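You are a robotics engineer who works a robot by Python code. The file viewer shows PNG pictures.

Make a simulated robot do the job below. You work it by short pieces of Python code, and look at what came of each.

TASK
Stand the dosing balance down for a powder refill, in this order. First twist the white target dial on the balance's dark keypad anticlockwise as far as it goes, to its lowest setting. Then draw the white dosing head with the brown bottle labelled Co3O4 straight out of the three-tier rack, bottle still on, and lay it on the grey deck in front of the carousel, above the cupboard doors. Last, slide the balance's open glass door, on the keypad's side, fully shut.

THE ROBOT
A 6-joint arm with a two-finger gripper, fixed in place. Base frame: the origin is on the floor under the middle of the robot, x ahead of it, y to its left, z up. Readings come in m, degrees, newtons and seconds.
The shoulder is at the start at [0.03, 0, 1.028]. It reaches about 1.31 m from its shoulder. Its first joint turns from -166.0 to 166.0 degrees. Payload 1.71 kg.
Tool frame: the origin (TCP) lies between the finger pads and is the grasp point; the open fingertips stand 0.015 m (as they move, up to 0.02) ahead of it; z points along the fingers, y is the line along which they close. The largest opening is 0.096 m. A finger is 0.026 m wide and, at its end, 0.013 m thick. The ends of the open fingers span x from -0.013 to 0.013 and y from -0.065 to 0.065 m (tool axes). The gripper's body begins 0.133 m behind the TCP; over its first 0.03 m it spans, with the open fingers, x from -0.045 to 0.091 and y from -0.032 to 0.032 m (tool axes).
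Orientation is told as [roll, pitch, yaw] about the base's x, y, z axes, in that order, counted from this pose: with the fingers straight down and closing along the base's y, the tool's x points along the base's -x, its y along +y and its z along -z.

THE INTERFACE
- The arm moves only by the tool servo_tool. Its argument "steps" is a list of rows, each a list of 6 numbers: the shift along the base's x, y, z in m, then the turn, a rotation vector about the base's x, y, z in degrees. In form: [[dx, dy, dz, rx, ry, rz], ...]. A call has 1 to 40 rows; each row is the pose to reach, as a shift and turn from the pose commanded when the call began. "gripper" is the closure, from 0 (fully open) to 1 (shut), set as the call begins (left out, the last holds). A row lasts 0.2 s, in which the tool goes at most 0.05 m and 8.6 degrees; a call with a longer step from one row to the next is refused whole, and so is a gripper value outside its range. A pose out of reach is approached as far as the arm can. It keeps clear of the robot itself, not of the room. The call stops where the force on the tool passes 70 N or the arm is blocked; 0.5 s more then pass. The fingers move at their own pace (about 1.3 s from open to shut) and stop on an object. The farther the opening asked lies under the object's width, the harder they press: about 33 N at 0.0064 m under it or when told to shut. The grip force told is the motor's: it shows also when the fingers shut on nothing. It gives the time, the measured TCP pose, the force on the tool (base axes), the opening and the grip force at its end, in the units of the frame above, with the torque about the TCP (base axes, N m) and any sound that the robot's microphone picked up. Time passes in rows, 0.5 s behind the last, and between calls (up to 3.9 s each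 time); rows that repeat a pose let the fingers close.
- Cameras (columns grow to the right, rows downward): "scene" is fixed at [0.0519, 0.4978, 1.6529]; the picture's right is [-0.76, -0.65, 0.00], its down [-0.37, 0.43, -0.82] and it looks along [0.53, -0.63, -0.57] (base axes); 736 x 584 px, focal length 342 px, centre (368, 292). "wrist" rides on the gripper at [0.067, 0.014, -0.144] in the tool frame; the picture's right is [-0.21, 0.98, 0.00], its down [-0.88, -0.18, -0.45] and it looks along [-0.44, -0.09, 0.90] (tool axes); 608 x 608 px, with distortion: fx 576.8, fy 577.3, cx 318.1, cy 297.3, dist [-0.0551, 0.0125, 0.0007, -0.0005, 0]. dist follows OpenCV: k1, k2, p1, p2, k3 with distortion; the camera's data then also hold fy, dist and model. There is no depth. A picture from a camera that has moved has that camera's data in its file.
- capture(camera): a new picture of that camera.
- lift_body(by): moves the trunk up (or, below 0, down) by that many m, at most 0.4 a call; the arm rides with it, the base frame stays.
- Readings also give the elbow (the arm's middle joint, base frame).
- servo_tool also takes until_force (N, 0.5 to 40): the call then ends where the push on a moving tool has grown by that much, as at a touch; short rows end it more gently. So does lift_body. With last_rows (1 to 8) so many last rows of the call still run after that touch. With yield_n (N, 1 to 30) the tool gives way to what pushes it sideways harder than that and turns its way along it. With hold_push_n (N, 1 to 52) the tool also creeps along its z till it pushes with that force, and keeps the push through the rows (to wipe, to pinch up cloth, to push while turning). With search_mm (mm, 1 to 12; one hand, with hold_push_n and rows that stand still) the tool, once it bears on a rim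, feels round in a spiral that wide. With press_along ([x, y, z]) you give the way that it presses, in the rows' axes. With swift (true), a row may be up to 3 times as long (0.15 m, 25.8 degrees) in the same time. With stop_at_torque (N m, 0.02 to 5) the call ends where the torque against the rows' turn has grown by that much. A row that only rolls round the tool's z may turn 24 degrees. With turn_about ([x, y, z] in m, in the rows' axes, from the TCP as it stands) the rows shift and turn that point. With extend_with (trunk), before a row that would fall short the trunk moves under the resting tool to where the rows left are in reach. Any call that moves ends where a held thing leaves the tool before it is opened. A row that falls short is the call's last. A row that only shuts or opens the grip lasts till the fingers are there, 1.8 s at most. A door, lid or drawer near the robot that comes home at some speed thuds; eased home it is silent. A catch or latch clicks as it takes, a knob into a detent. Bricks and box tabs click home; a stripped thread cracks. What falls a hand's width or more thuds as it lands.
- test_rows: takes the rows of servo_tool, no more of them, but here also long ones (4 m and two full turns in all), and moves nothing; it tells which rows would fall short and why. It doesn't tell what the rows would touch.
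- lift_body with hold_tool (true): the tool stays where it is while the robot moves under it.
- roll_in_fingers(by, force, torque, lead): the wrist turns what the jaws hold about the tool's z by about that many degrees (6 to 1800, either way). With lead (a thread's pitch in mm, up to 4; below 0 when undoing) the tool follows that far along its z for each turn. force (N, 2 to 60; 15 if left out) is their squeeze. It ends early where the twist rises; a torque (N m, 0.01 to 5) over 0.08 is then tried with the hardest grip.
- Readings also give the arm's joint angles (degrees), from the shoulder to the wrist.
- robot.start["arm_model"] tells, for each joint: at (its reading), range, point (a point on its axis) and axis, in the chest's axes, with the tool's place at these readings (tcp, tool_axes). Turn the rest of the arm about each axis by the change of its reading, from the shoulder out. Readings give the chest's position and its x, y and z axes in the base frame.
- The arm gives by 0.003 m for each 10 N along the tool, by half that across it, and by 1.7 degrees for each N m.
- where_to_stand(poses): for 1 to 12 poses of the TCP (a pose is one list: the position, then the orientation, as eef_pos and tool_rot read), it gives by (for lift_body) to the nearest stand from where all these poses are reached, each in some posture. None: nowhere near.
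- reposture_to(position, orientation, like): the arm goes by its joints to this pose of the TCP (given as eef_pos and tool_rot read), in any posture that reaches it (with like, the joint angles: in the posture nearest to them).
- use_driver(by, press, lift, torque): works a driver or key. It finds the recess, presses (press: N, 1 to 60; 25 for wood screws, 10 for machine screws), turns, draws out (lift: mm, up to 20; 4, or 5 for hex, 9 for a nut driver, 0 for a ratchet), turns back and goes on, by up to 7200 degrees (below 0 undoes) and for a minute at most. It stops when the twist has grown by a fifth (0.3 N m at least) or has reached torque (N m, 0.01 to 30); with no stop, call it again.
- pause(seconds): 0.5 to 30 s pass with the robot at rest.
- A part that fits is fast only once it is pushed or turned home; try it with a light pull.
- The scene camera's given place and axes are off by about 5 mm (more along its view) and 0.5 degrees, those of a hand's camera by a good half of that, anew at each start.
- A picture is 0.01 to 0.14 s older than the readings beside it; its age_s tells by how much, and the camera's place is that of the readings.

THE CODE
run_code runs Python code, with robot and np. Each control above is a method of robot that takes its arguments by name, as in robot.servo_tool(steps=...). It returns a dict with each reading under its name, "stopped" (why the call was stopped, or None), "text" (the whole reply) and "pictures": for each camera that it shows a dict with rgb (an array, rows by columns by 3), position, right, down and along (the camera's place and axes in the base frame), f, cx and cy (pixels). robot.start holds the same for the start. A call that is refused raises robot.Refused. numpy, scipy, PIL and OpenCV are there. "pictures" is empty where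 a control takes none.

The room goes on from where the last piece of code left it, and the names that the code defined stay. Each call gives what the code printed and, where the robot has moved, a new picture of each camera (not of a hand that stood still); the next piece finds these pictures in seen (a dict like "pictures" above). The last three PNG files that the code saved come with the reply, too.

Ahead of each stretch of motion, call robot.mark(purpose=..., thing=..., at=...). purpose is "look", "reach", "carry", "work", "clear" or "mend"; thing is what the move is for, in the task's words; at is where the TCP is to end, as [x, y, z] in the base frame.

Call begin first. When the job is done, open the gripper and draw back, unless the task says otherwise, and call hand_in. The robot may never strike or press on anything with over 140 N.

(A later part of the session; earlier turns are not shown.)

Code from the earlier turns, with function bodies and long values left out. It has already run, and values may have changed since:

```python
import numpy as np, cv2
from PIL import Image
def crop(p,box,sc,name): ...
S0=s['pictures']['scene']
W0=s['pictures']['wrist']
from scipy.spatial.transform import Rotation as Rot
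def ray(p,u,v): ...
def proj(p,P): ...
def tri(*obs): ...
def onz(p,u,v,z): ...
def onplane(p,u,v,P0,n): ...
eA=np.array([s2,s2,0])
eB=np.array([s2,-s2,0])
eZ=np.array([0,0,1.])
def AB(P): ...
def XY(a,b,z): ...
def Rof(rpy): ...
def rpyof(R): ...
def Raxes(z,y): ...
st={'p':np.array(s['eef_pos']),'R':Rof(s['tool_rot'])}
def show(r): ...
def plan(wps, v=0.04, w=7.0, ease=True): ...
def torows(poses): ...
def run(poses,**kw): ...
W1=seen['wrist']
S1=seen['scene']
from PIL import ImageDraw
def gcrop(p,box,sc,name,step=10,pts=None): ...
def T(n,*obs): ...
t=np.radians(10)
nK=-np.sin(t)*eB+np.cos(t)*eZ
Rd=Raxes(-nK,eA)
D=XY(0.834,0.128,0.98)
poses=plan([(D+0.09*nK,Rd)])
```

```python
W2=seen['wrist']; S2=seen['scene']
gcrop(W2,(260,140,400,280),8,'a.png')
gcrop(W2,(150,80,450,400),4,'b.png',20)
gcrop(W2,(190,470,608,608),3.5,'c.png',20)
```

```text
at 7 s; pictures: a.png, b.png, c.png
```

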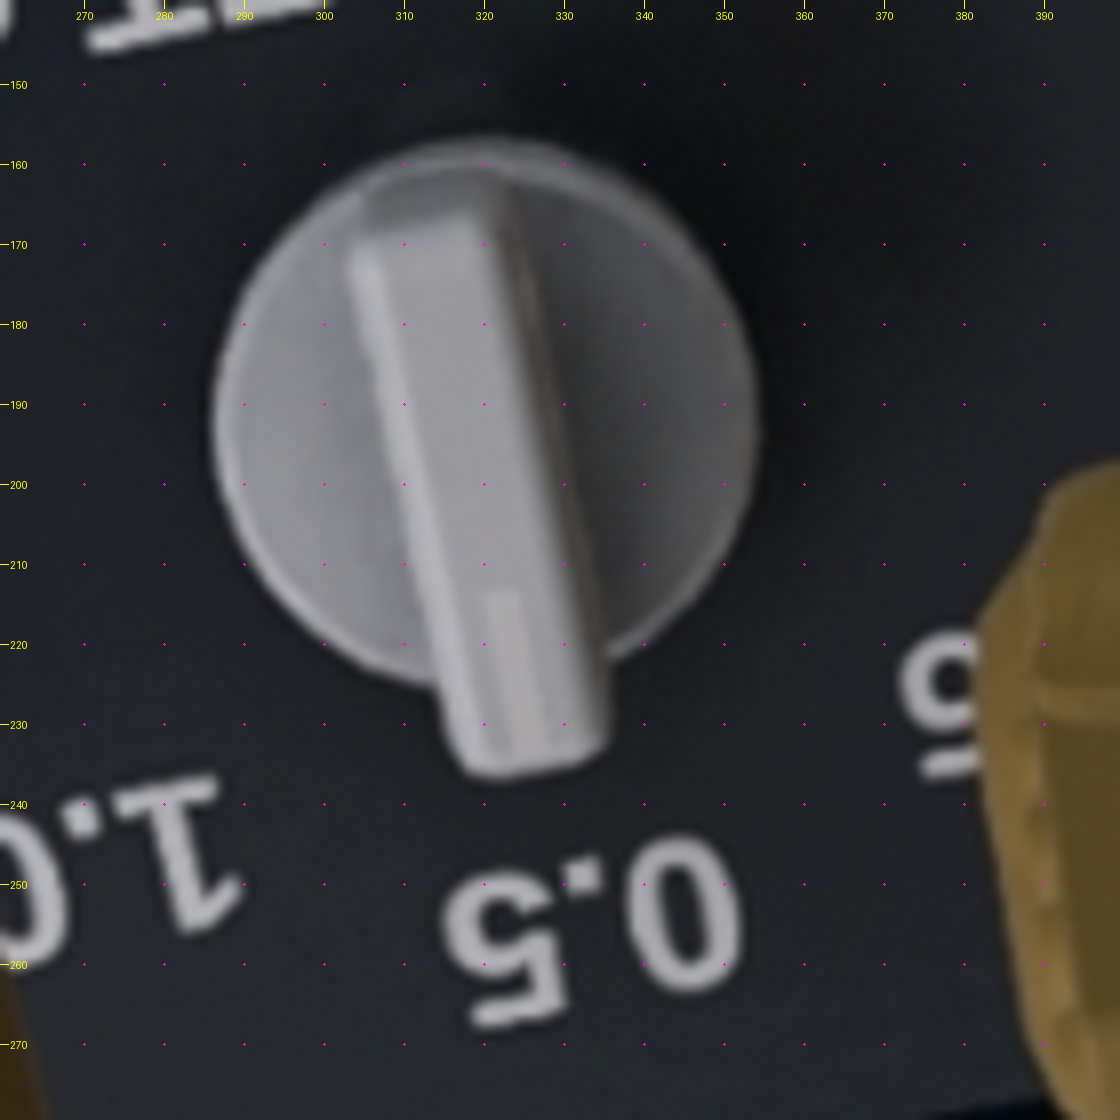

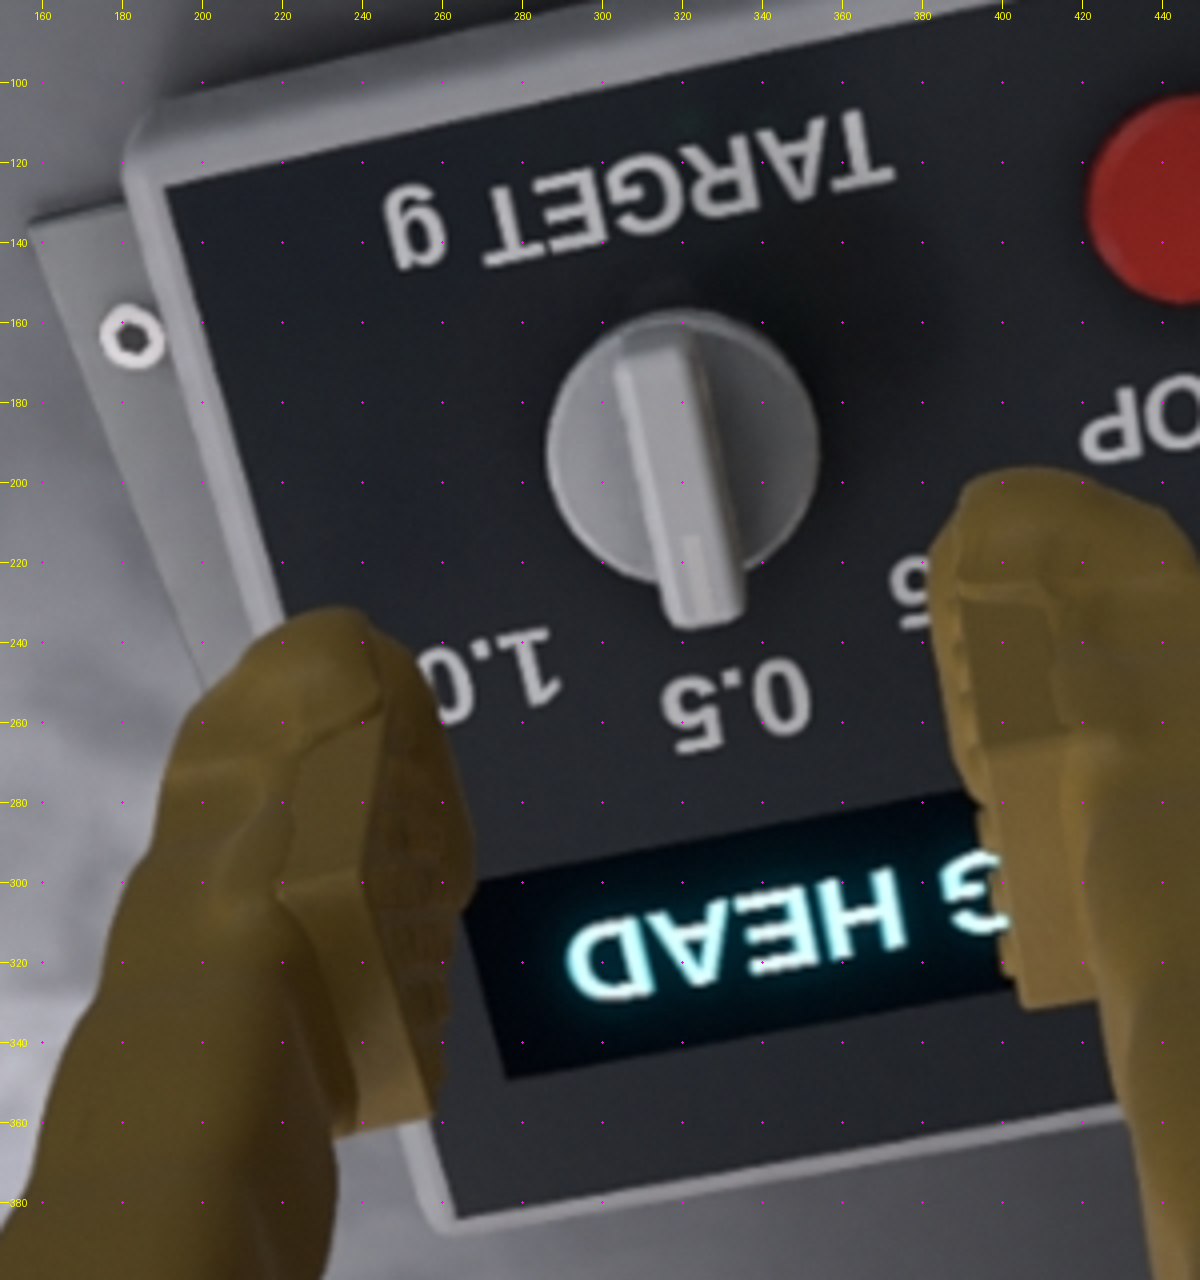

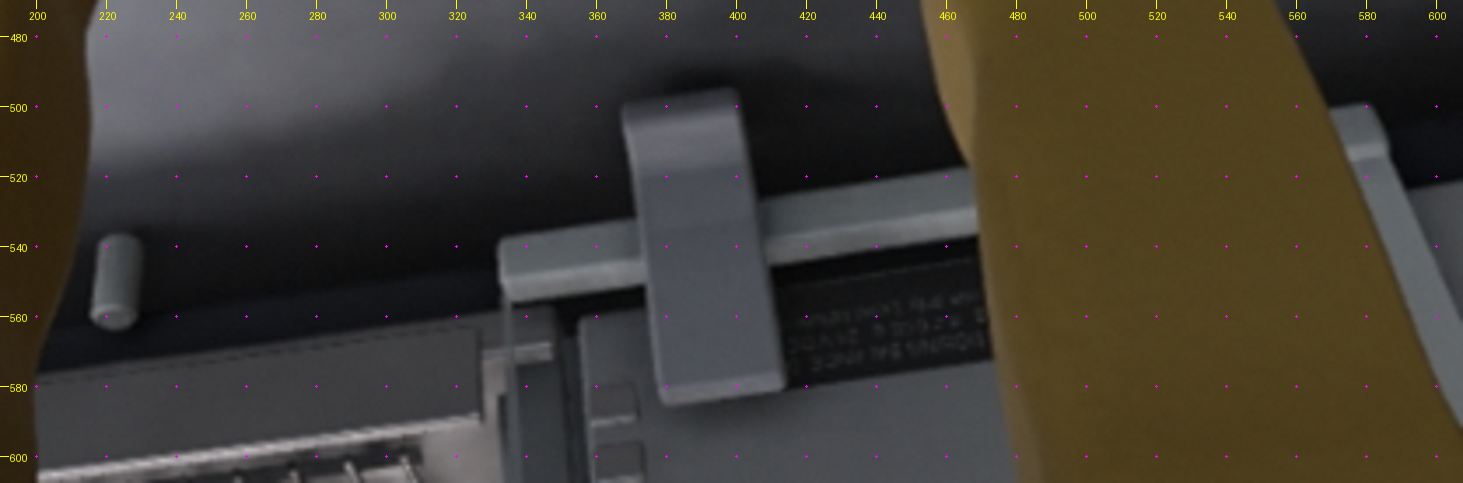

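```python
from scipy.optimize import least_squares
PIC={'S':S0,'W0':W0,'W1':W1,'W2':W2}
OBS={
'blue':[('S',333,290.3),('W0',426.5,370.7)],
'plate1':[('S',359.5,331),('W0',370.7,268.5)],
'plate2':[('S',338.7,332),('W0',412.5,294.5)],
'plate3':[('S',357.7,308.5),('W0',320.5,335)],
'doorgap':[('S',459.5,349),('W0',176,88)],
'disc':[('S',228.3,453.8),('W1',283,46)],
'screw1':[('S',187.5,427.5),('W1',444,116)],
'screw2':[('S',174,461),('W1',431,6.5),('W2',182.5,164)],
'pcorner':[('S',178.5,408.7),('W1',477,151),('W2',263.3,384.3)],
'pcorner2':[('S',161.3,467),('W2',190.3,126.3)],
'dc1':[('S',171.5,416),('W1',488.5,123.5),('W2',276,349.5)],
'dot05':[('W1',530.3,51),('W2',332.3,249)],
'dot10':[('W1',491,45),('W2',269.8,241.8)],
'fintip':[('S',141,439.5),('W1',538.5,22.8),('W2',325.5,236)],
'pin':[('S',241.5,353),('W1',394,374.5),('W2',222.5,560)],
's1':[('S',246.5,379.5),('W1',348,293),('W2',95.5,489.5)],
's2':[('S',262.5,378.5),('W1',302,303)],
'htop':[('S',183,349.5),('W1',562.5,359),('W2',414,580.5)],
'hlip':[('W1',540.5,313.5),('W2',400,495.5)],
'screwdisc':[('W0',466,462),('W1',425,572.5)],
'screwdeck':[('W0',392.5,437),('W1',347,585)],
'screwbr':[('W0',429.7,464),('W1',387,600)],
'red':[('S',112,458.5),('W2',447.5,130)],
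'doorcorner':[('S',207.5,358),('W2',332.5,538)],
}
def corr(p,x):
    # x: rotvec (rad) and shift, in the camera's own axes
    M=np.column_stack([p['right'],p['down'],p['along']]); M2=M@Rot.from_rotvec(x[:3]).as_matrix()
    q=dict(p); q['right'],q['down'],q['along']=M2.T; q['position']=np.array(p['position'])+M@x[3:6]; return q
# tool-frame camera for finger symmetry
Rt=Rof([0.1,-10.1,-45.0]); pt=np.array([0.6664,0.5103,1.0674])
WT=dict(W2); 
for k in('right','down','along'): WT[k]=Rt.T@W2[k]
WT['position']=Rt.T@(W2['position']-pt); print(WT['position'])
SYM=[((257.5,358.5),(405.5,331.5),0.036),((233.5,363),(431.5,327.3),0.0526),((169,381),(504,320),0.0958)]
def BA():
    names=list(OBS); P0=np.array([tri(*[(PIC[c],u,v) for c,u,v in OBS[n]])[0] for n in names])
    wn=[k for k in PIC if k!='S']
    def cams(x):
        C={'S':corr(PIC['S'],x[:6])}
        for i,k in enumerate(wn): C[k]=corr(corr(PIC[k],x[6:12]),x[12+6*i:18+6*i])
        return C
    nc=12+6*len(wn)
    def f(x):
        C=cams(x); P=x[nc:].reshape(-1,3); r=[]
        for n,Q in zip(names,P):
            for c,u,v in OBS[n]: r+=list((proj(C[c],Q)-[u,v])/0.6)
        r+=list(x[:3]/np.radians(.5))+list(x[3:6]/[.005,.005,.008])+list(x[6:9]/np.radians(.3))+list(x[9:12]/[.003,.003,.004])
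        r+=list((x[12:nc].reshape(-1,6)/np.r_[[np.radians(.06)]*3,[.0003]*3]).ravel())
        w=corr(WT,x[6:12])
        for a,b,op in SYM:
            o,d=ray(w,*a); o2,d2=ray(w,*b); m=np.array([1,-1,1]); o2=o2*m; d2=d2*m
            n=np.cross(d,d2); n/=np.linalg.norm(n)
            Pa=o+d*(0.013-o[0])/d[0]; Pb=o2+d2*(0.013-o2[0])/d2[0]
            r+=[(Pa[2]-Pb[2])/0.001]
        return np.array(r)
    sol=least_squares(f,np.r_[np.zeros(nc),P0.ravel()],loss='soft_l1',x_scale=0.01)
    x=sol.x; print('cost',sol.cost,'scene',np.degrees(x[:3]).round(2),x[3:6].round(4),'wrist',np.degrees(x[6:9]).round(2),x[9:12].round(4))
    C=cams(x); P=dict(zip(names,x[nc:].reshape(-1,3)))
    return x,C,P
X,C,PT=BA()
for n in PT: print(n,AB(PT[n]),[np.round(proj(C[c],PT[n])-[u,v],1).tolist() for c,u,v in OBS[n]])
for w in (WT,corr(WT,X[6:12])):
  for a,b,op in SYM:
    o,d=ray(w,*a); o2,d2=ray(w,*b)
    print(op,[(xx,(o+d*(xx-o[0])/d[0]).round(4),(o2+d2*(xx-o2[0])/d2[0]).round(4)) for xx in (0.009,0.013)])
```

```text
[ 0.06488042  0.01474878 -0.14499978]
cost 77.62271367325816 scene [ 0.12 -0.24  0.2 ] [ 0.0001  0.0005 -0.0005] wrist [ 0.09 -0.55  0.05] [-0.0014  0.0001  0.0011]
blue [0.4355 0.6707 0.9912] [[-0.2, -0.1], [-0.0, -0.1]]
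plate1 [0.3481 0.648  0.8192] [[-0.1, -0.0], [-0.0, -0.0]]
plate2 [0.4254 0.6482 0.8204] [[-0.2, -0.1], [-0.1, -0.1]]
plate3 [0.3468 0.7835 0.8208] [[0.1, 0.0], [0.0, 0.0]]
doorgap [-0.0218  0.5902  0.753 ] [[-0.0, -0.0], [-0.0, -0.0]]
disc [0.6585 0.1159 0.9547] [[-0.3, 0.2], [-0.1, 0.1]]
screw1 [0.7697 0.1914 0.9513] [[0.0, -0.0], [0.0, -0.0]]
screw2 [0.7703 0.1121 0.9506] [[0.1, -0.0], [0.2, 0.2], [-0.1, -0.1]]
pcorner [0.7832 0.2124 0.9951] [[0.4, -0.5], [0.2, -0.1], [-0.1, -0.1]]
pcorner2 [0.7834 0.0918 0.9652] [[-0.0, 0.1], [-0.0, 0.0]]
dc1 [0.7939 0.1953 0.9914] [[0.1, -0.0], [0.0, -0.0], [0.0, 0.0]]
dot05 [0.8299 0.1533 0.9808] [[-0.0, -0.0], [0.0, 0.0]]
dot10 [0.8037 0.1444 0.9792] [[0.4, 0.3], [-0.2, -0.1]]
fintip [0.8299 0.1345 1.0012] [[-0.3, -0.0], [-0.2, 0.0], [0.0, 0.0]]
pin [0.6946 0.4132 0.964 ] [[-0.3, 0.3], [0.2, 0.3], [-0.2, -0.1]]
s1 [0.6518 0.2989 0.9743] [[0.9, 1.7], [-23.5, -14.1], [5.1, 1.3]]
s2 [0.6241 0.331  0.9459] [[0.1, -0.1], [0.0, -0.0]]
htop [0.8352 0.3964 1.0078] [[0.1, -0.4], [0.1, -0.1], [-0.1, -0.0]]
hlip [0.8355 0.3825 0.9523] [[-0.1, -0.0], [0.1, 0.0]]
screwdisc [0.6877 0.8479 0.8444] [[0.0, 0.2], [-0.1, -0.1]]
screwdeck [0.5646 0.8896 0.8159] [[0.0, 0.0], [-0.0, -0.0]]
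screwbr [0.6257 0.8747 0.8612] [[0.0, 0.2], [-0.1, -0.1]]
red [0.8849 0.1116 0.9775] [[0.0, -0.0], [0.0, -0.0]]
doorcorner [0.7824 0.3986 0.9676] [[-0.0, -0.0], [-0.0, -0.0]]
0.036 [(0.009, array([ 0.009 , -0.009 , -0.0509]), array([ 0.009 ,  0.0197, -0.0507])), (0.013, array([ 0.013 , -0.0073, -0.0576]), array([ 0.013 ,  0.0194, -0.0575]))]
0.0526 [(0.009, array([ 0.009 , -0.0138, -0.051 ]), array([ 0.009 ,  0.0246, -0.0509])), (0.013, array([ 0.013 , -0.0117, -0.0577]), array([ 0.013 ,  0.0239, -0.0577]))]
0.0958 [(0.009, array([ 0.009 , -0.0263, -0.0534]), array([ 0.009 ,  0.0376, -0.053 ])), (0.013, array([ 0.013 , -0.0233, -0.0599]), array([ 0.013 ,  0.036 , -0.0596]))]
0.036 [(0.009, array([ 0.009 , -0.0115, -0.0498]), array([ 0.009 ,  0.0172, -0.0496])), (0.013, array([ 0.013 , -0.0097, -0.0565]), array([ 0.013 ,  0.0169, -0.0564]))]
0.0526 [(0.009, array([ 0.009 , -0.0163, -0.0498]), array([ 0.009 ,  0.0221, -0.0498])), (0.013, array([ 0.013 , -0.0142, -0.0566]), array([ 0.013 ,  0.0215, -0.0566]))]
0.0958 [(0.009, array([ 0.009 , -0.0289, -0.0522]), array([ 0.009 ,  0.0351, -0.0519])), (0.013, array([ 0.013 , -0.0259, -0.0589]), array([ 0.013 ,  0.0335, -0.0585]))]
at 7 s; pictures: none, as the robot has not moved
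```

```python
OBS['s1']=OBS['s1'][:2]; OBS['s2'].append(('W2',95.5,489.5))
X,C,PT=BA()
for n in PT: print(n,AB(PT[n]),[np.round(proj(C[c],PT[n])-[u,v],1).tolist() for c,u,v in OBS[n]])
for w in (WT,corr(WT,X[6:12])):
  print(w['position'])
  for a,b,op in SYM:
    o,d=ray(w,*a); o2,d2=ray(w,*b)
    print(op,(o+d*(-op/2-o[1])/d[1]).round(4),(o2+d2*(op/2-o2[1])/d2[1]).round(4))
tl=np.arctan2(*(AB(PT['pcorner'])-AB(PT['pcorner2']))[[2,1]]); print('tilt',np.degrees(tl))
nK=-np.sin(tl)*eB+np.cos(tl)*eZ
print('fin height',(PT['fintip']-PT['dot05'])@nK)
for uv in[(325.5,236),(312,167.5),(322.5,213.5)]: print(AB(onplane(C['W2'],*uv,PT['fintip'],nK)))
for h in(0,0.003,0.006):
  print(h,[AB(onplane(C['W2'],*uv,PT['dot05']+h*nK,nK)) for uv in[(320.3,192.5),(286,192),(354.5,192)]])
```

```text
cost 4.687584006014086 scene [ 0.17 -0.21  0.13] [-0.0001  0.0002 -0.001 ] wrist [ 0.04 -0.66  0.07] [-0.001   0.0002  0.0008]
blue [0.4349 0.6716 0.9917] [[-0.1, -0.1], [-0.0, -0.0]]
plate1 [0.3474 0.649  0.8198] [[-0.0, -0.0], [-0.0, -0.0]]
plate2 [0.4248 0.6493 0.8208] [[-0.2, -0.1], [-0.0, -0.1]]
plate3 [0.346  0.7846 0.8215] [[0.1, 0.1], [0.0, 0.0]]
doorgap [-0.0223  0.5907  0.755 ] [[-0.1, -0.0], [-0.0, -0.0]]
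disc [0.6581 0.1164 0.9548] [[-0.3, 0.2], [-0.1, 0.1]]
screw1 [0.7693 0.192  0.9511] [[0.1, -0.0], [0.0, -0.0]]
screw2 [0.7699 0.1125 0.9499] [[0.1, 0.1], [0.1, -0.0], [-0.0, 0.0]]
pcorner [0.7828 0.213  0.9949] [[0.5, -0.5], [0.1, -0.1], [0.0, -0.0]]
pcorner2 [0.7831 0.092  0.9648] [[-0.1, 0.3], [-0.0, 0.1]]
dc1 [0.7935 0.1958 0.9911] [[0.2, -0.0], [-0.0, -0.1], [0.1, 0.1]]
dot05 [0.8297 0.1539 0.9802] [[-0.1, -0.0], [0.0, 0.0]]
dot10 [0.8034 0.1449 0.9786] [[0.3, 0.2], [-0.2, -0.1]]
fintip [0.8298 0.1351 1.0006] [[-0.3, -0.0], [-0.2, -0.0], [0.1, 0.0]]
pin [0.6939 0.4136 0.9643] [[-0.2, 0.3], [0.0, 0.1], [-0.1, -0.0]]
s1 [0.6664 0.3304 0.946 ] [[-0.2, 0.3], [-0.1, 0.1]]
s2 [0.6236 0.3317 0.9463] [[0.1, -0.2], [0.2, 0.0], [-0.1, -0.1]]
htop [0.8347 0.3969 1.008 ] [[0.2, -0.5], [0.0, -0.1], [0.0, -0.0]]
hlip [0.8349 0.3832 0.9523] [[-0.2, -0.1], [0.1, 0.1]]
screwdisc [0.6866 0.8491 0.8449] [[0.0, 0.2], [-0.1, -0.1]]
screwdeck [0.5634 0.8907 0.8168] [[-0.0, -0.0], [0.0, 0.0]]
screwbr [0.6246 0.8758 0.862 ] [[0.0, 0.2], [-0.1, -0.1]]
red [0.8851 0.1122 0.9766] [[-0.0, 0.0], [-0.0, 0.0]]
doorcorner [0.7818 0.3985 0.9682] [[0.0, 0.0], [0.0, 0.0]]
[ 0.06488042  0.01474878 -0.14499978]
0.036 [-0.0123 -0.018  -0.0151] [ 0.0283  0.018  -0.0833]
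0.0526 [-0.0156 -0.0263 -0.0096] [-0.0006  0.0263 -0.0347]
0.0958 [-0.0204 -0.0479 -0.0051] [-0.0162  0.0479 -0.0114]
[ 0.06455414  0.01365019 -0.14442017]
0.036 [-0.0058 -0.018  -0.0251] [-0.0003  0.018  -0.0344]
0.0526 [-0.01   -0.0263 -0.0182] [-0.0171  0.0263 -0.0061]
0.0958 [-0.0161 -0.0479 -0.0112] [-0.0238  0.0479  0.0019]
tilt 13.969374274969072
fin height 0.02440915107160653
[0.8297 0.1351 1.0006]
[0.8303 0.1086 0.994 ]
[0.8305 0.1262 0.9984]
0 [array([0.8298, 0.129 , 0.974 ]), array([0.8156, 0.1259, 0.9732]), array([0.8441, 0.1317, 0.9746])]
0.003 [array([0.83  , 0.1277, 0.9767]), array([0.8159, 0.1246, 0.976 ]), array([0.8441, 0.1303, 0.9774])]
0.006 [array([0.8302, 0.1264, 0.9795]), array([0.8163, 0.1233, 0.9787]), array([0.8441, 0.129 , 0.9801])]
at 7 s; pictures: none, as the robot has not moved
```

```python
Dt=XY(0.830,0.1222,0.9973); Rd=Raxes(-nK,eA)
G=Dt+0.006*nK
robot.mark(purpose='reach',thing='white target dial',at=G.round(3).tolist())
poses=plan([(G+0.03*nK,Rd),(G,Rd)],v=0.012,w=3)
r=run(poses,gripper=0.7)
```

```text
{'stopped': None, 'time_s': 9.0, 'eef_pos': [0.6714, 0.5018, 1.0051], 'tool_rot': [-0.3, -13.8, -44.8], 'contact_force': [0.0, -0.6, -0.1], 'ft_torque': [-0.02, 0.01, -0.01], 'opening': 0.0287, 'finger_force': 0.0, 'joint angles': [-43.3, 33.3, 0.0, 113.8, -14.5, 89.2, 88.3], 'elbow': [0.233, 0.1887, 1.4444]} AB [0.8296 0.1199 1.0051]
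  > joints allow a turn about the tool's z of: [80.0, -260.0]
  > trunk travel left (down, up): [-0.195, 0.195]
at 9 s; pictures: scene, wrist
```

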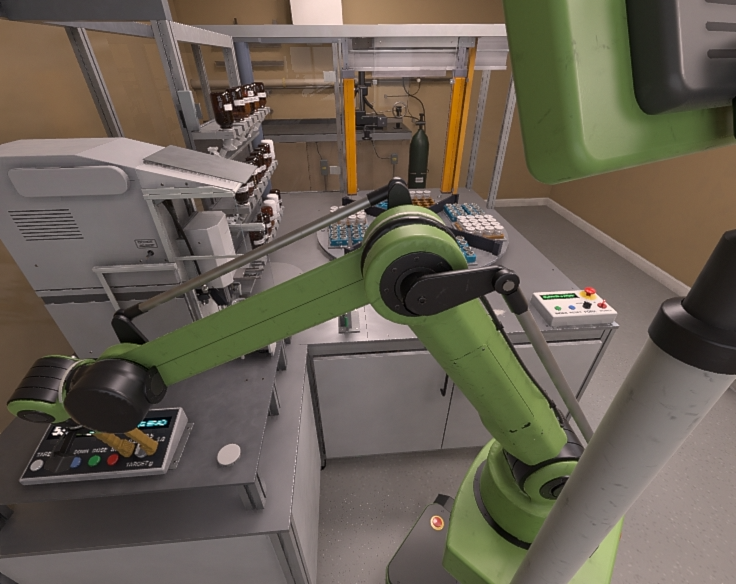

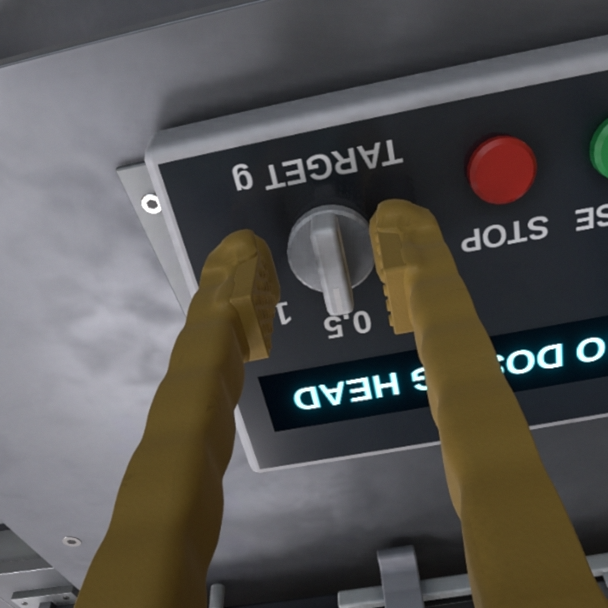

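```python
W3=seen['wrist']; PIC['W3']=W3
def cw(p): return corr(p,X[6:12])
def cs_(p): return corr(p,X[:6])
Rm=Rof(r['tool_rot']); pm=np.array(r['eef_pos'])
pts=[PT[k] for k in('fintip','pcorner','pcorner2','dc1','screw2','s2')]+[Dt]+[pm+Rm@np.array([0,sy*0.01435,z]) for sy in(-1,1) for z in(0,0.02)]
gcrop(cw(W3),(130,140,460,490),4,'a.png',20,pts)
```

```text
at 9 s; pictures: a.png
```

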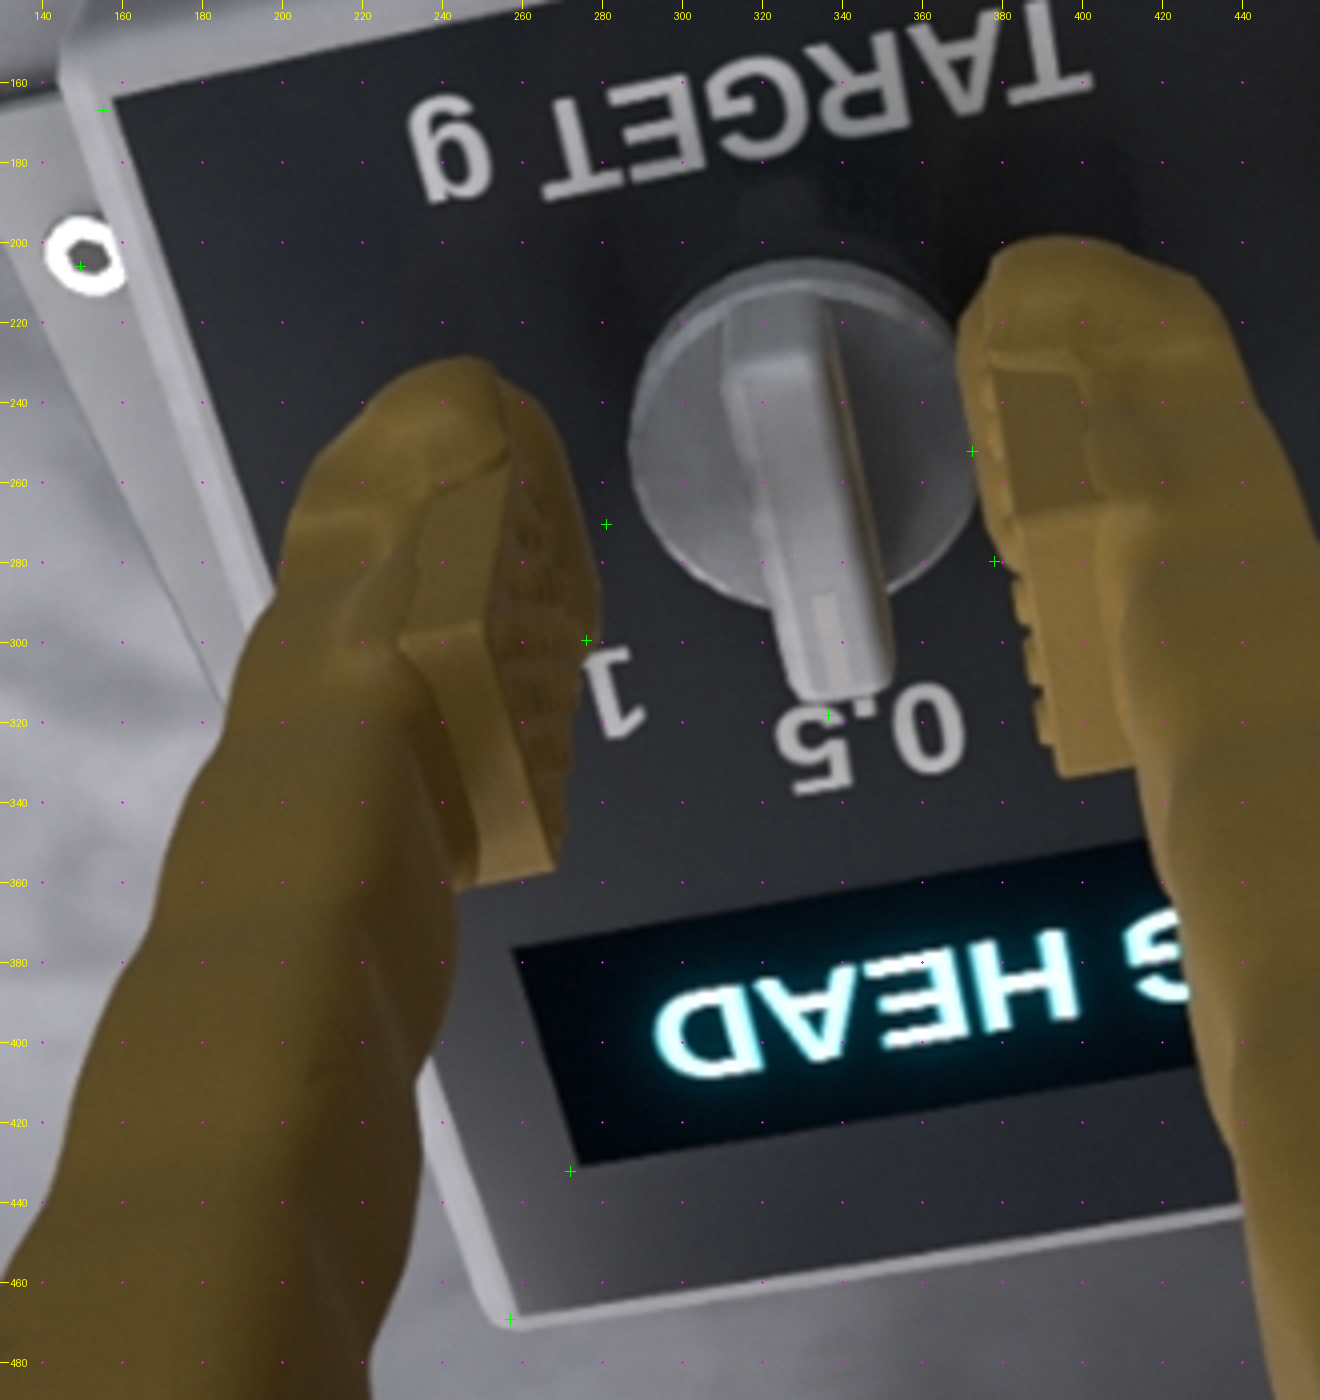

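```python
G2=G-0.004*nK+0.0004*eA
r=run([(G2,Rd)]*3,gripper=0.97)
robot.mark(purpose='work',thing='white target dial',at=G2.round(3).tolist())
if 0.004<r['opening']<0.012 and np.linalg.norm(r['contact_force'])<15:
    angs=[2,5,9,13,17,21,25,28,31,34]+list(np.arange(36,70,1.5))
    poses=[(G2,Rot.from_rotvec(nK*a,degrees=True).as_matrix()@Rd) for a in angs]
    r=run(poses,stop_at_torque=0.25)
    print('turned',Rot.from_matrix(Rof(r['tool_rot'])@Rd.T).as_rotvec(degrees=True)@nK)
```

```text
{'stopped': None, 'time_s': 9.8, 'eef_pos': [0.6735, 0.5034, 1.0006], 'tool_rot': [0.3, -13.9, -44.9], 'contact_force': [5.7, 5.5, 0.1], 'ft_torque': [0.02, -0.08, 0.05], 'opening': 0.0081, 'finger_force': 12.1, 'joint angles': [-43.2, 33.4, 0.0, 114.3, -14.5, 88.5, 88.3], 'elbow': [0.2312, 0.1887, 1.445]} AB [0.8322 0.1203 1.0006]
  > mean force: [1.99, 2.07, 1.63]
  > joints allow a turn about the tool's z of: [80.0, -260.0]
  > trunk travel left (down, up): [-0.195, 0.195]
{'stopped': 'stopped in row 20: the torque grew by the amount asked; the commanded pose is now the measured one', 'time_s': 14.0, 'eef_pos': [0.6727, 0.5007, 0.9991], 'tool_rot': [-10.2, -9.5, 2.0], 'contact_force': [-0.9, 2.8, 0.6], 'ft_torque': [0.11, 0.0, -0.1], 'opening': 0.0081, 'finger_force': 26.8, 'joint angles': [-43.2, 33.5, 0.0, 114.2, -14.6, 89.0, 42.3], 'elbow': [0.2303, 0.1899, 1.4455]} AB [0.8297 0.1216 0.9991]
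  > joints allow a turn about the tool's z of: [130.0, -210.0]
  > trunk travel left (down, up): [-0.195, 0.195]
  > heard: click
  > stopped in row 20: the torque grew by the amount asked; the commanded pose is now the measured one
turned 46.164029783573206
at 14 s; pictures: scene, wrist
```

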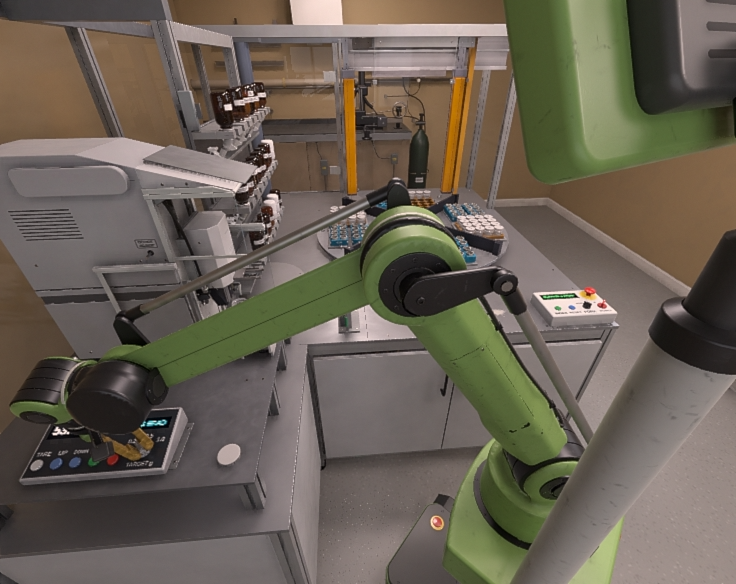

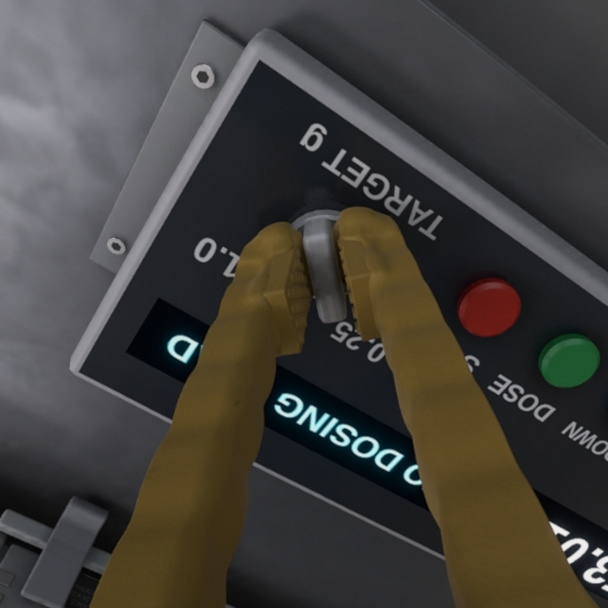

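```python
W4=seen['wrist']
Sc=cs_(S0); W0c=cw(W0)
gcrop(S0,(200,150,300,300),9,'a.png')
gcrop(W0,(390,480,540,608),8,'b.png')
gcrop(S0,(170,65,290,175),10,'c.png')
T('cap',(Sc,259,253.5),(W0c,471,583))
```

```text
cap [ 1.1864 -0.1499  1.0033] AB [0.7329 0.9449 1.0033] [[0.1, 0.1], [0.2, 0.4]]
at 14 s; pictures: a.png, b.png, c.png
```

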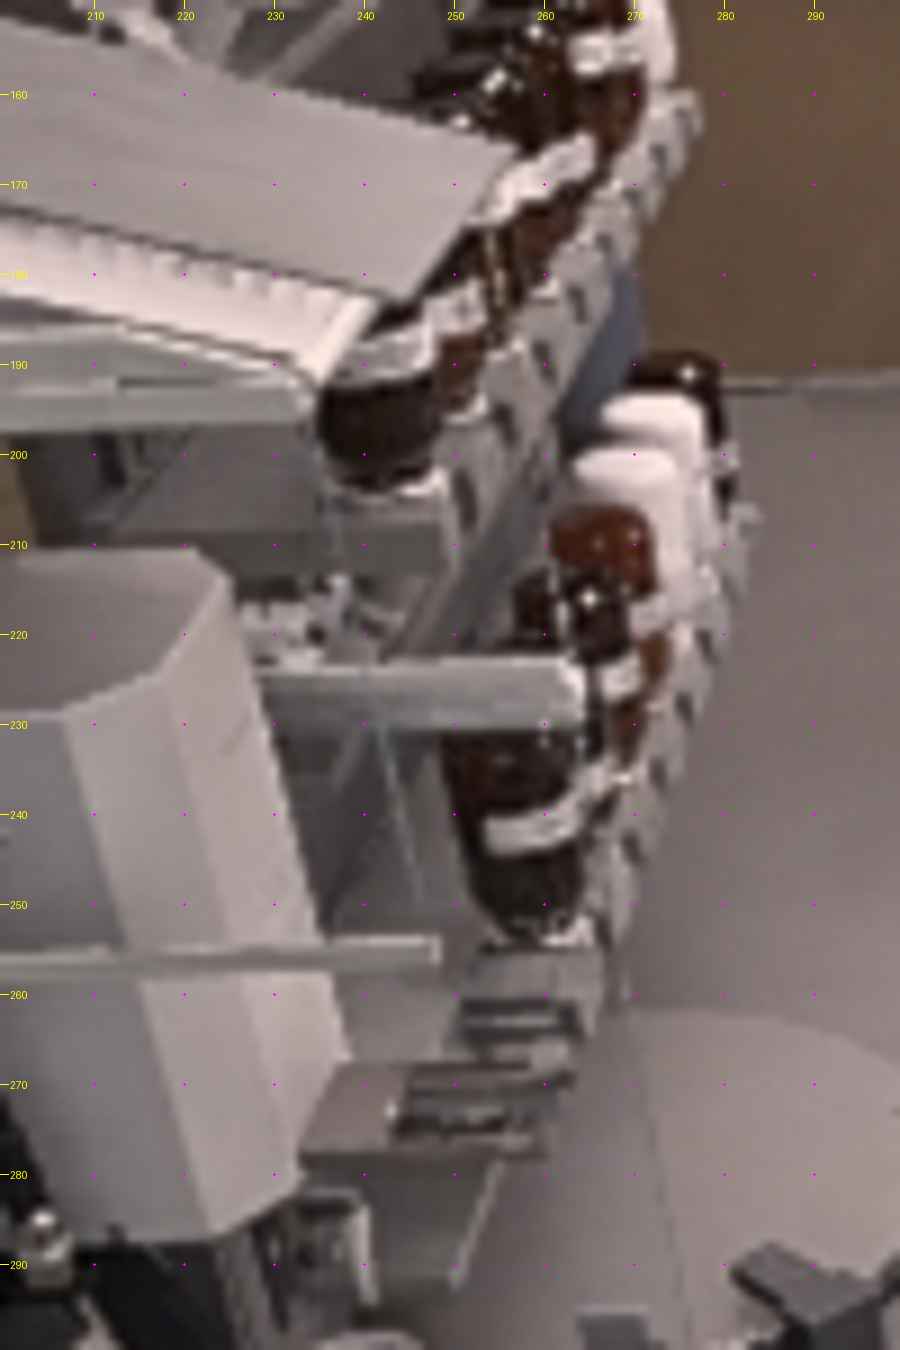

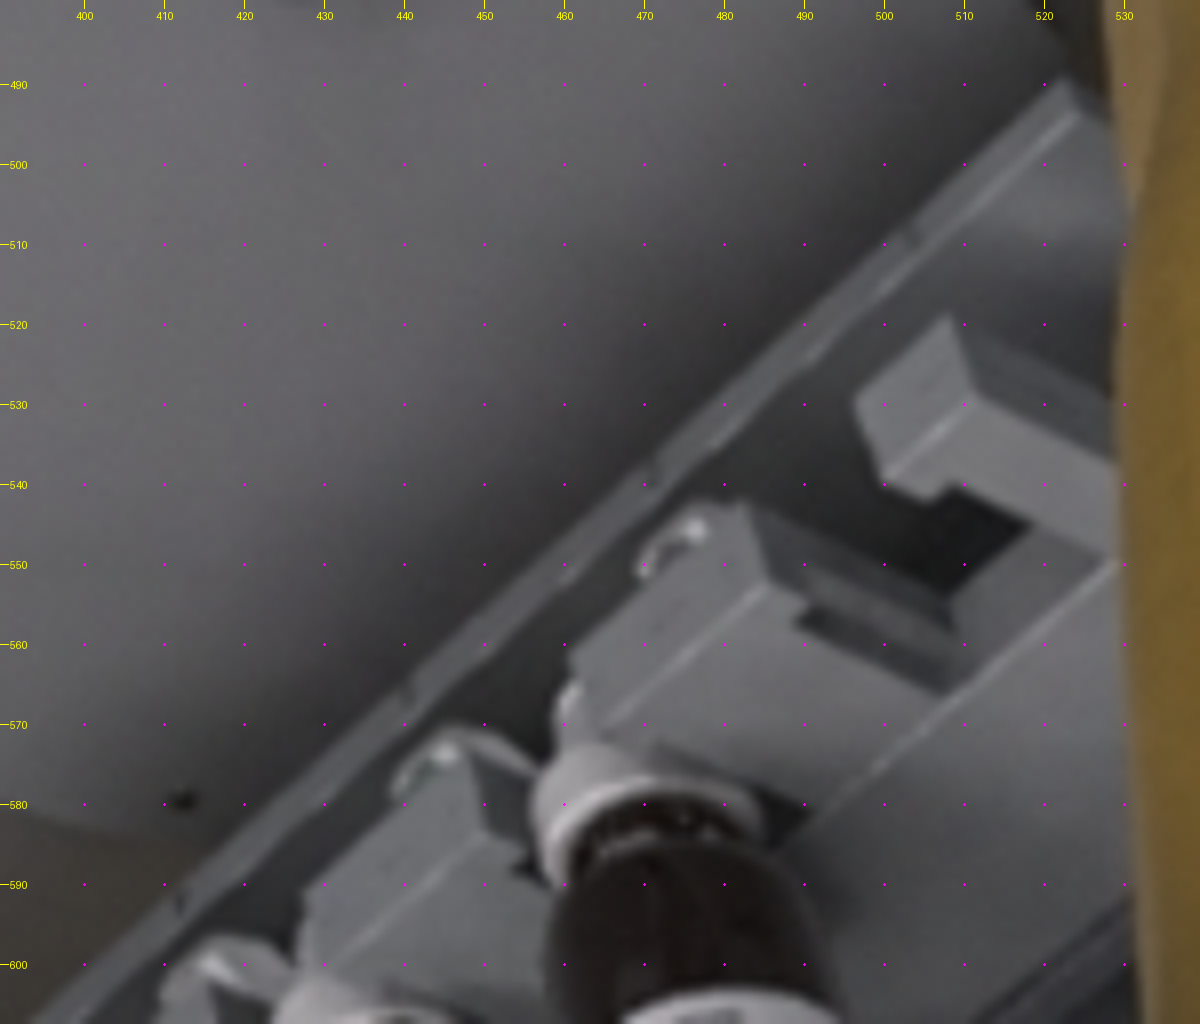

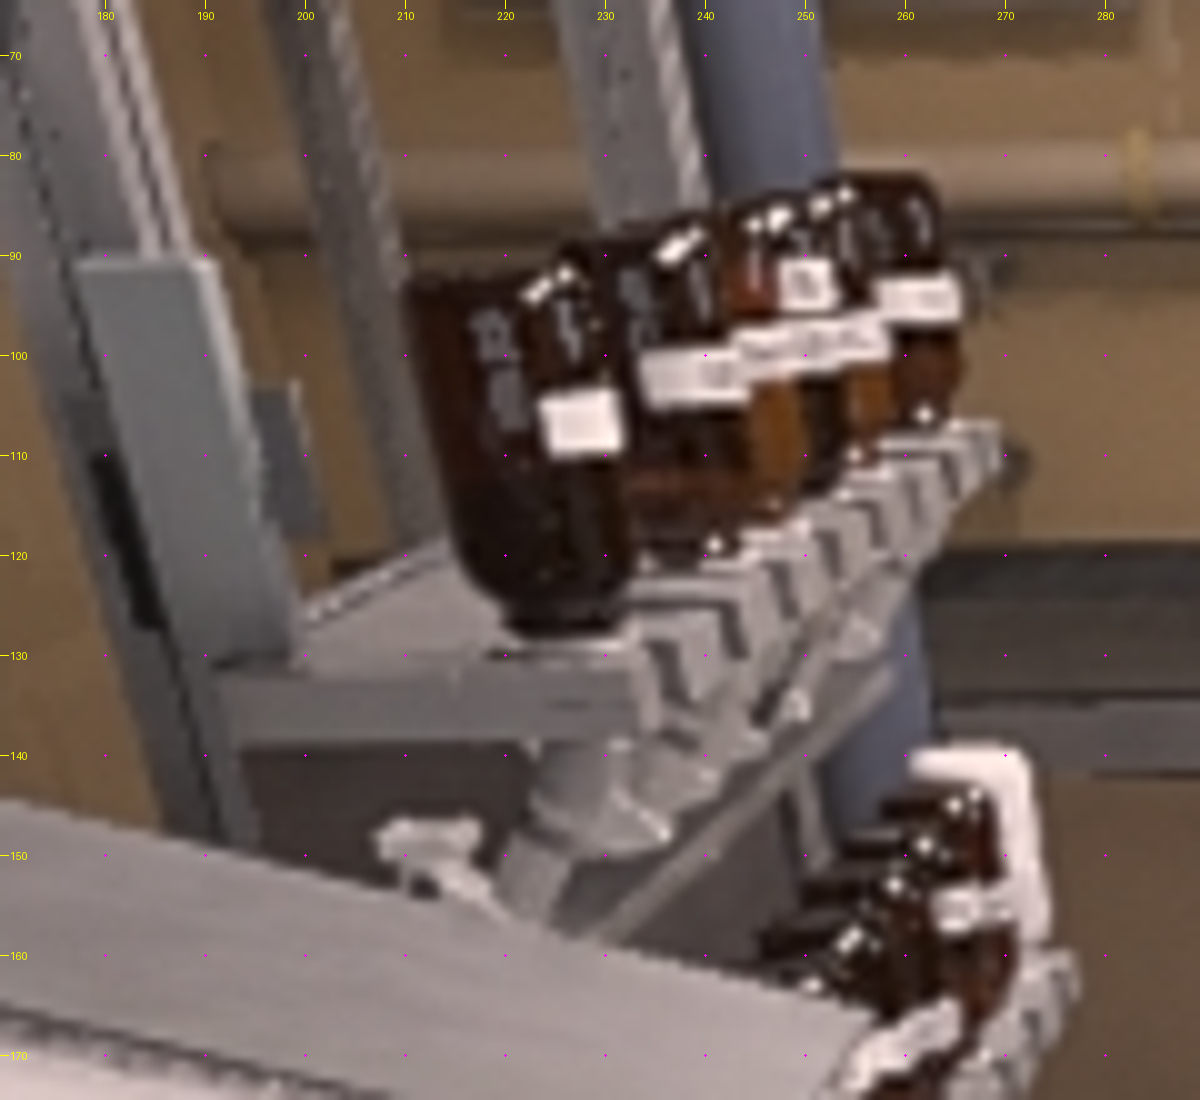

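```python
def onA(p,u,v,a): return AB(onplane(p,u,v,XY(a,0,0),eA))
def onB(p,u,v,b): return AB(onplane(p,u,v,XY(0,b,0),eB))
for n,uv in dict(top_near_cap=(226,129),top_near_top=(219,92),mid_near_cap=(241.5,203.5),bot_near_cap=(259,253.5),top_far_top=(258,83),mid_far_top=(266,140),bot_far_top=(274,190)).items(): print(n,onA(Sc,*uv,0.735))
for n,uv in dict(bal_topfront=(235,193),bal_top=(76,155),bal_rail=(248,255),bal_frontbot=(271,355),bal_fronttop=(268,343),door_tl=(93,267),door_tr=(176,264),door_br=(208,358),door_bl=(141,362)).items(): print(n,onB(Sc,*uv,0.402))
for n,uv in dict(far_rail=(264,226),far_top=(257,166),far_bot=(280,301)).items(): print(n,onA(Sc,*uv,0.63))
print('carousel',[AB(onz(Sc,*uv,0.85)) for uv in[(413,222),(318,238),(413,277),(508,236)]])
print('box',[AB(onz(Sc,*uv,0.82)) for uv in[(552,326),(532,300)]])
print('fork top',AB(tri((Sc,346.5,269),(W0c,351,416))[0]))
for a,b,z in[(0.735,0.83,1.4),(0.735,0.83,1.2),(0.735,0.945,1.0),(0.735,1.1,1.2),(0.735,1.3,1.2)]:
    R=Raxes(eA,-eB); 
    print((a,b,z),R[:,0],rpyof(R).round(1),robot.where_to_stand(poses=[list(XY(a,b,z))+list(rpyof(R))])['text'])
```

```text
top_near_cap [0.735  0.8707 1.475 ]
top_near_top [0.735  0.8809 1.5731]
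mid_near_cap [0.735  0.8627 1.2413]
bot_near_cap [0.735  0.9514 1.0005]
top_far_top [0.735  1.4924 1.565 ]
mid_far_top [0.735  1.4677 1.3348]
bot_far_top [0.735  1.468  1.0956]
bal_topfront [0.6082 0.402  1.4249]
bal_top [0.8834 0.402  1.5054]
bal_rail [0.6104 0.402  1.2807]
bal_frontbot [0.6096 0.402  0.9621]
bal_fronttop [0.6104 0.4021 1.0078]
door_tl [0.9572 0.402  1.2661]
door_tr [0.7758 0.402  1.2651]
door_br [0.7824 0.402  0.9647]
door_bl [0.9624 0.402  0.9644]
far_rail [0.63   0.6832 1.2316]
far_top [0.63   0.7332 1.3964]
far_bot [0.63   0.7118 0.9287]
carousel [array([-0.0254,  1.5694,  0.85  ]), array([0.5281, 1.398 , 0.85  ]), array([0.0904, 0.9583, 0.85  ]), array([-0.5048,  1.3327,  0.85  ])]
box [array([-0.3753,  0.6166,  0.82  ]), array([-0.3798,  0.7844,  0.82  ])]
fork top [0.3836 0.7677 1.0169]
solution.py:74: UserWarning: Gimbal lock detected. Setting third angle to zero since it is not possible to uniquely determine all angles.
(0.735, 0.83, 1.4) [ 0.  0. -1.] [ 45. -90.   0.] by: 0.1
(0.735, 0.83, 1.2) [ 0.  0. -1.] [ 45. -90.   0.] by: 0.1
(0.735, 0.945, 1.0) [ 0.  0. -1.] [ 45. -90.   0.] by: None
(0.735, 1.1, 1.2) [ 0.  0. -1.] [ 45. -90.   0.] by: None
(0.735, 1.3, 1.2) [ 0.  0. -1.] [ 45. -90.   0.] by: None
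at 14 s; pictures: scene, wrist
```

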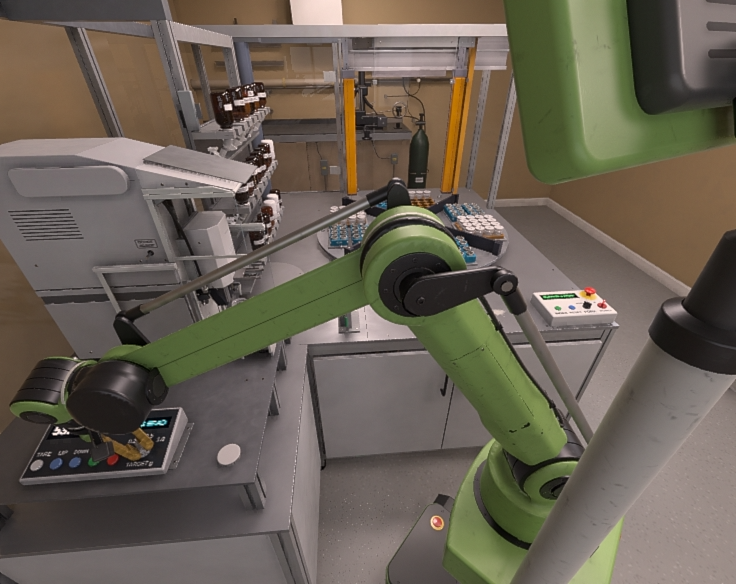

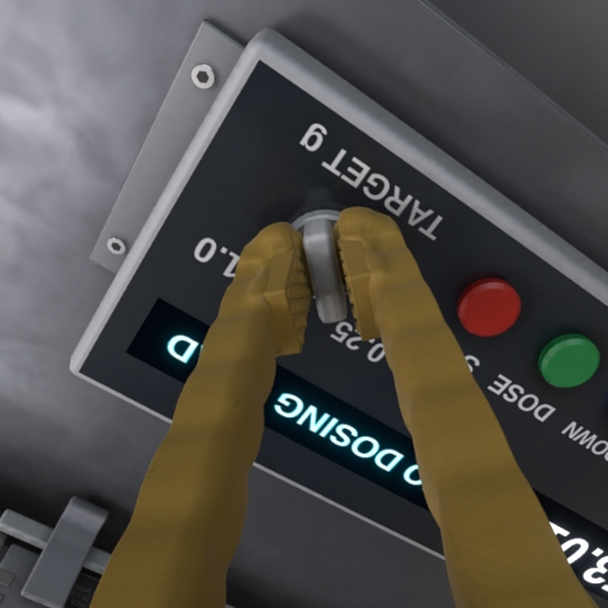

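```python
import warnings; warnings.filterwarnings('ignore')
TR=[0.0]
def ik(p,R,tr=None):
    tr=TR[0] if tr is None else tr
    sh=np.array([0.03,0,1.028+tr]); w=np.array(p)-0.252*R[:,2]; d=w-sh; az=np.arctan2(d[1],d[0]); er=np.array([np.cos(az),np.sin(az),0]); et=np.cross(eZ,er)
    rr=np.hypot(d[0],d[1])-0.1; h=d[2]; L=np.hypot(rr,h); a,b=0.5,0.461
    if L>a+b: return None
    th=np.arctan2(rr,h); j2=th-np.arccos((a*a+L*L-b*b)/(2*a*L)); j4=th+np.arccos((b*b+L*L-a*a)/(2*b*L))
    z=R[:,2]; j6=np.arccos(z@er); j5=np.arctan2(z@et,-z[2])
    M=np.column_stack([er,et,eZ])@Rot.from_euler('XY',[j5,j6]).as_matrix()
    x0=-M[:,2]; y0=M[:,1]; j7=np.arctan2(R[:,0]@y0,R[:,0]@x0)
    el=sh+a*(np.sin(j2)*er+np.cos(j2)*eZ)
    return dict(q=np.degrees([-az,j2,j4,j5,j6,j7]).round(1),w=AB(w),el=AB(el))
print(ik(r['eef_pos'],Rof(r['tool_rot'])),r['joint angles'])
Rc=st['R'].copy(); Pup=st['p']+0.06*nK
robot.mark(purpose='clear',thing='white target dial',at=Pup.round(3).tolist())
poses=[(st['p'].copy(),Rc)]*2+plan([(Pup,Rc)],v=0.02)
r=run(poses,gripper=0.62)
```

```text
{'q': array([-42.2,  35.5, 114.5, -13.9,  89.4,  41.1]), 'w': array([0.8302, 0.0611, 1.2437]), 'el': array([0.3114, 0.0355, 1.4349])} [-43.2, 33.5, 0.0, 114.2, -14.6, 89.0, 42.3]
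{'stopped': None, 'time_s': 16.3, 'eef_pos': [0.6633, 0.5099, 1.0583], 'tool_rot': [-10.2, -9.4, 2.0], 'contact_force': [0.1, 0.3, -0.6], 'ft_torque': [-0.02, -0.01, 0.0], 'opening': 0.0362, 'finger_force': 0.0, 'joint angles': [-44.1, 31.0, 0.0, 108.1, -14.6, 89.3, 43.3], 'elbow': [0.2131, 0.1777, 1.4535]} AB [0.8296 0.1085 1.0583]
  > joints allow a turn about the tool's z of: [130.0, -210.0]
  > trunk travel left (down, up): [-0.195, 0.195]
at 16 s; pictures: scene, wrist
```

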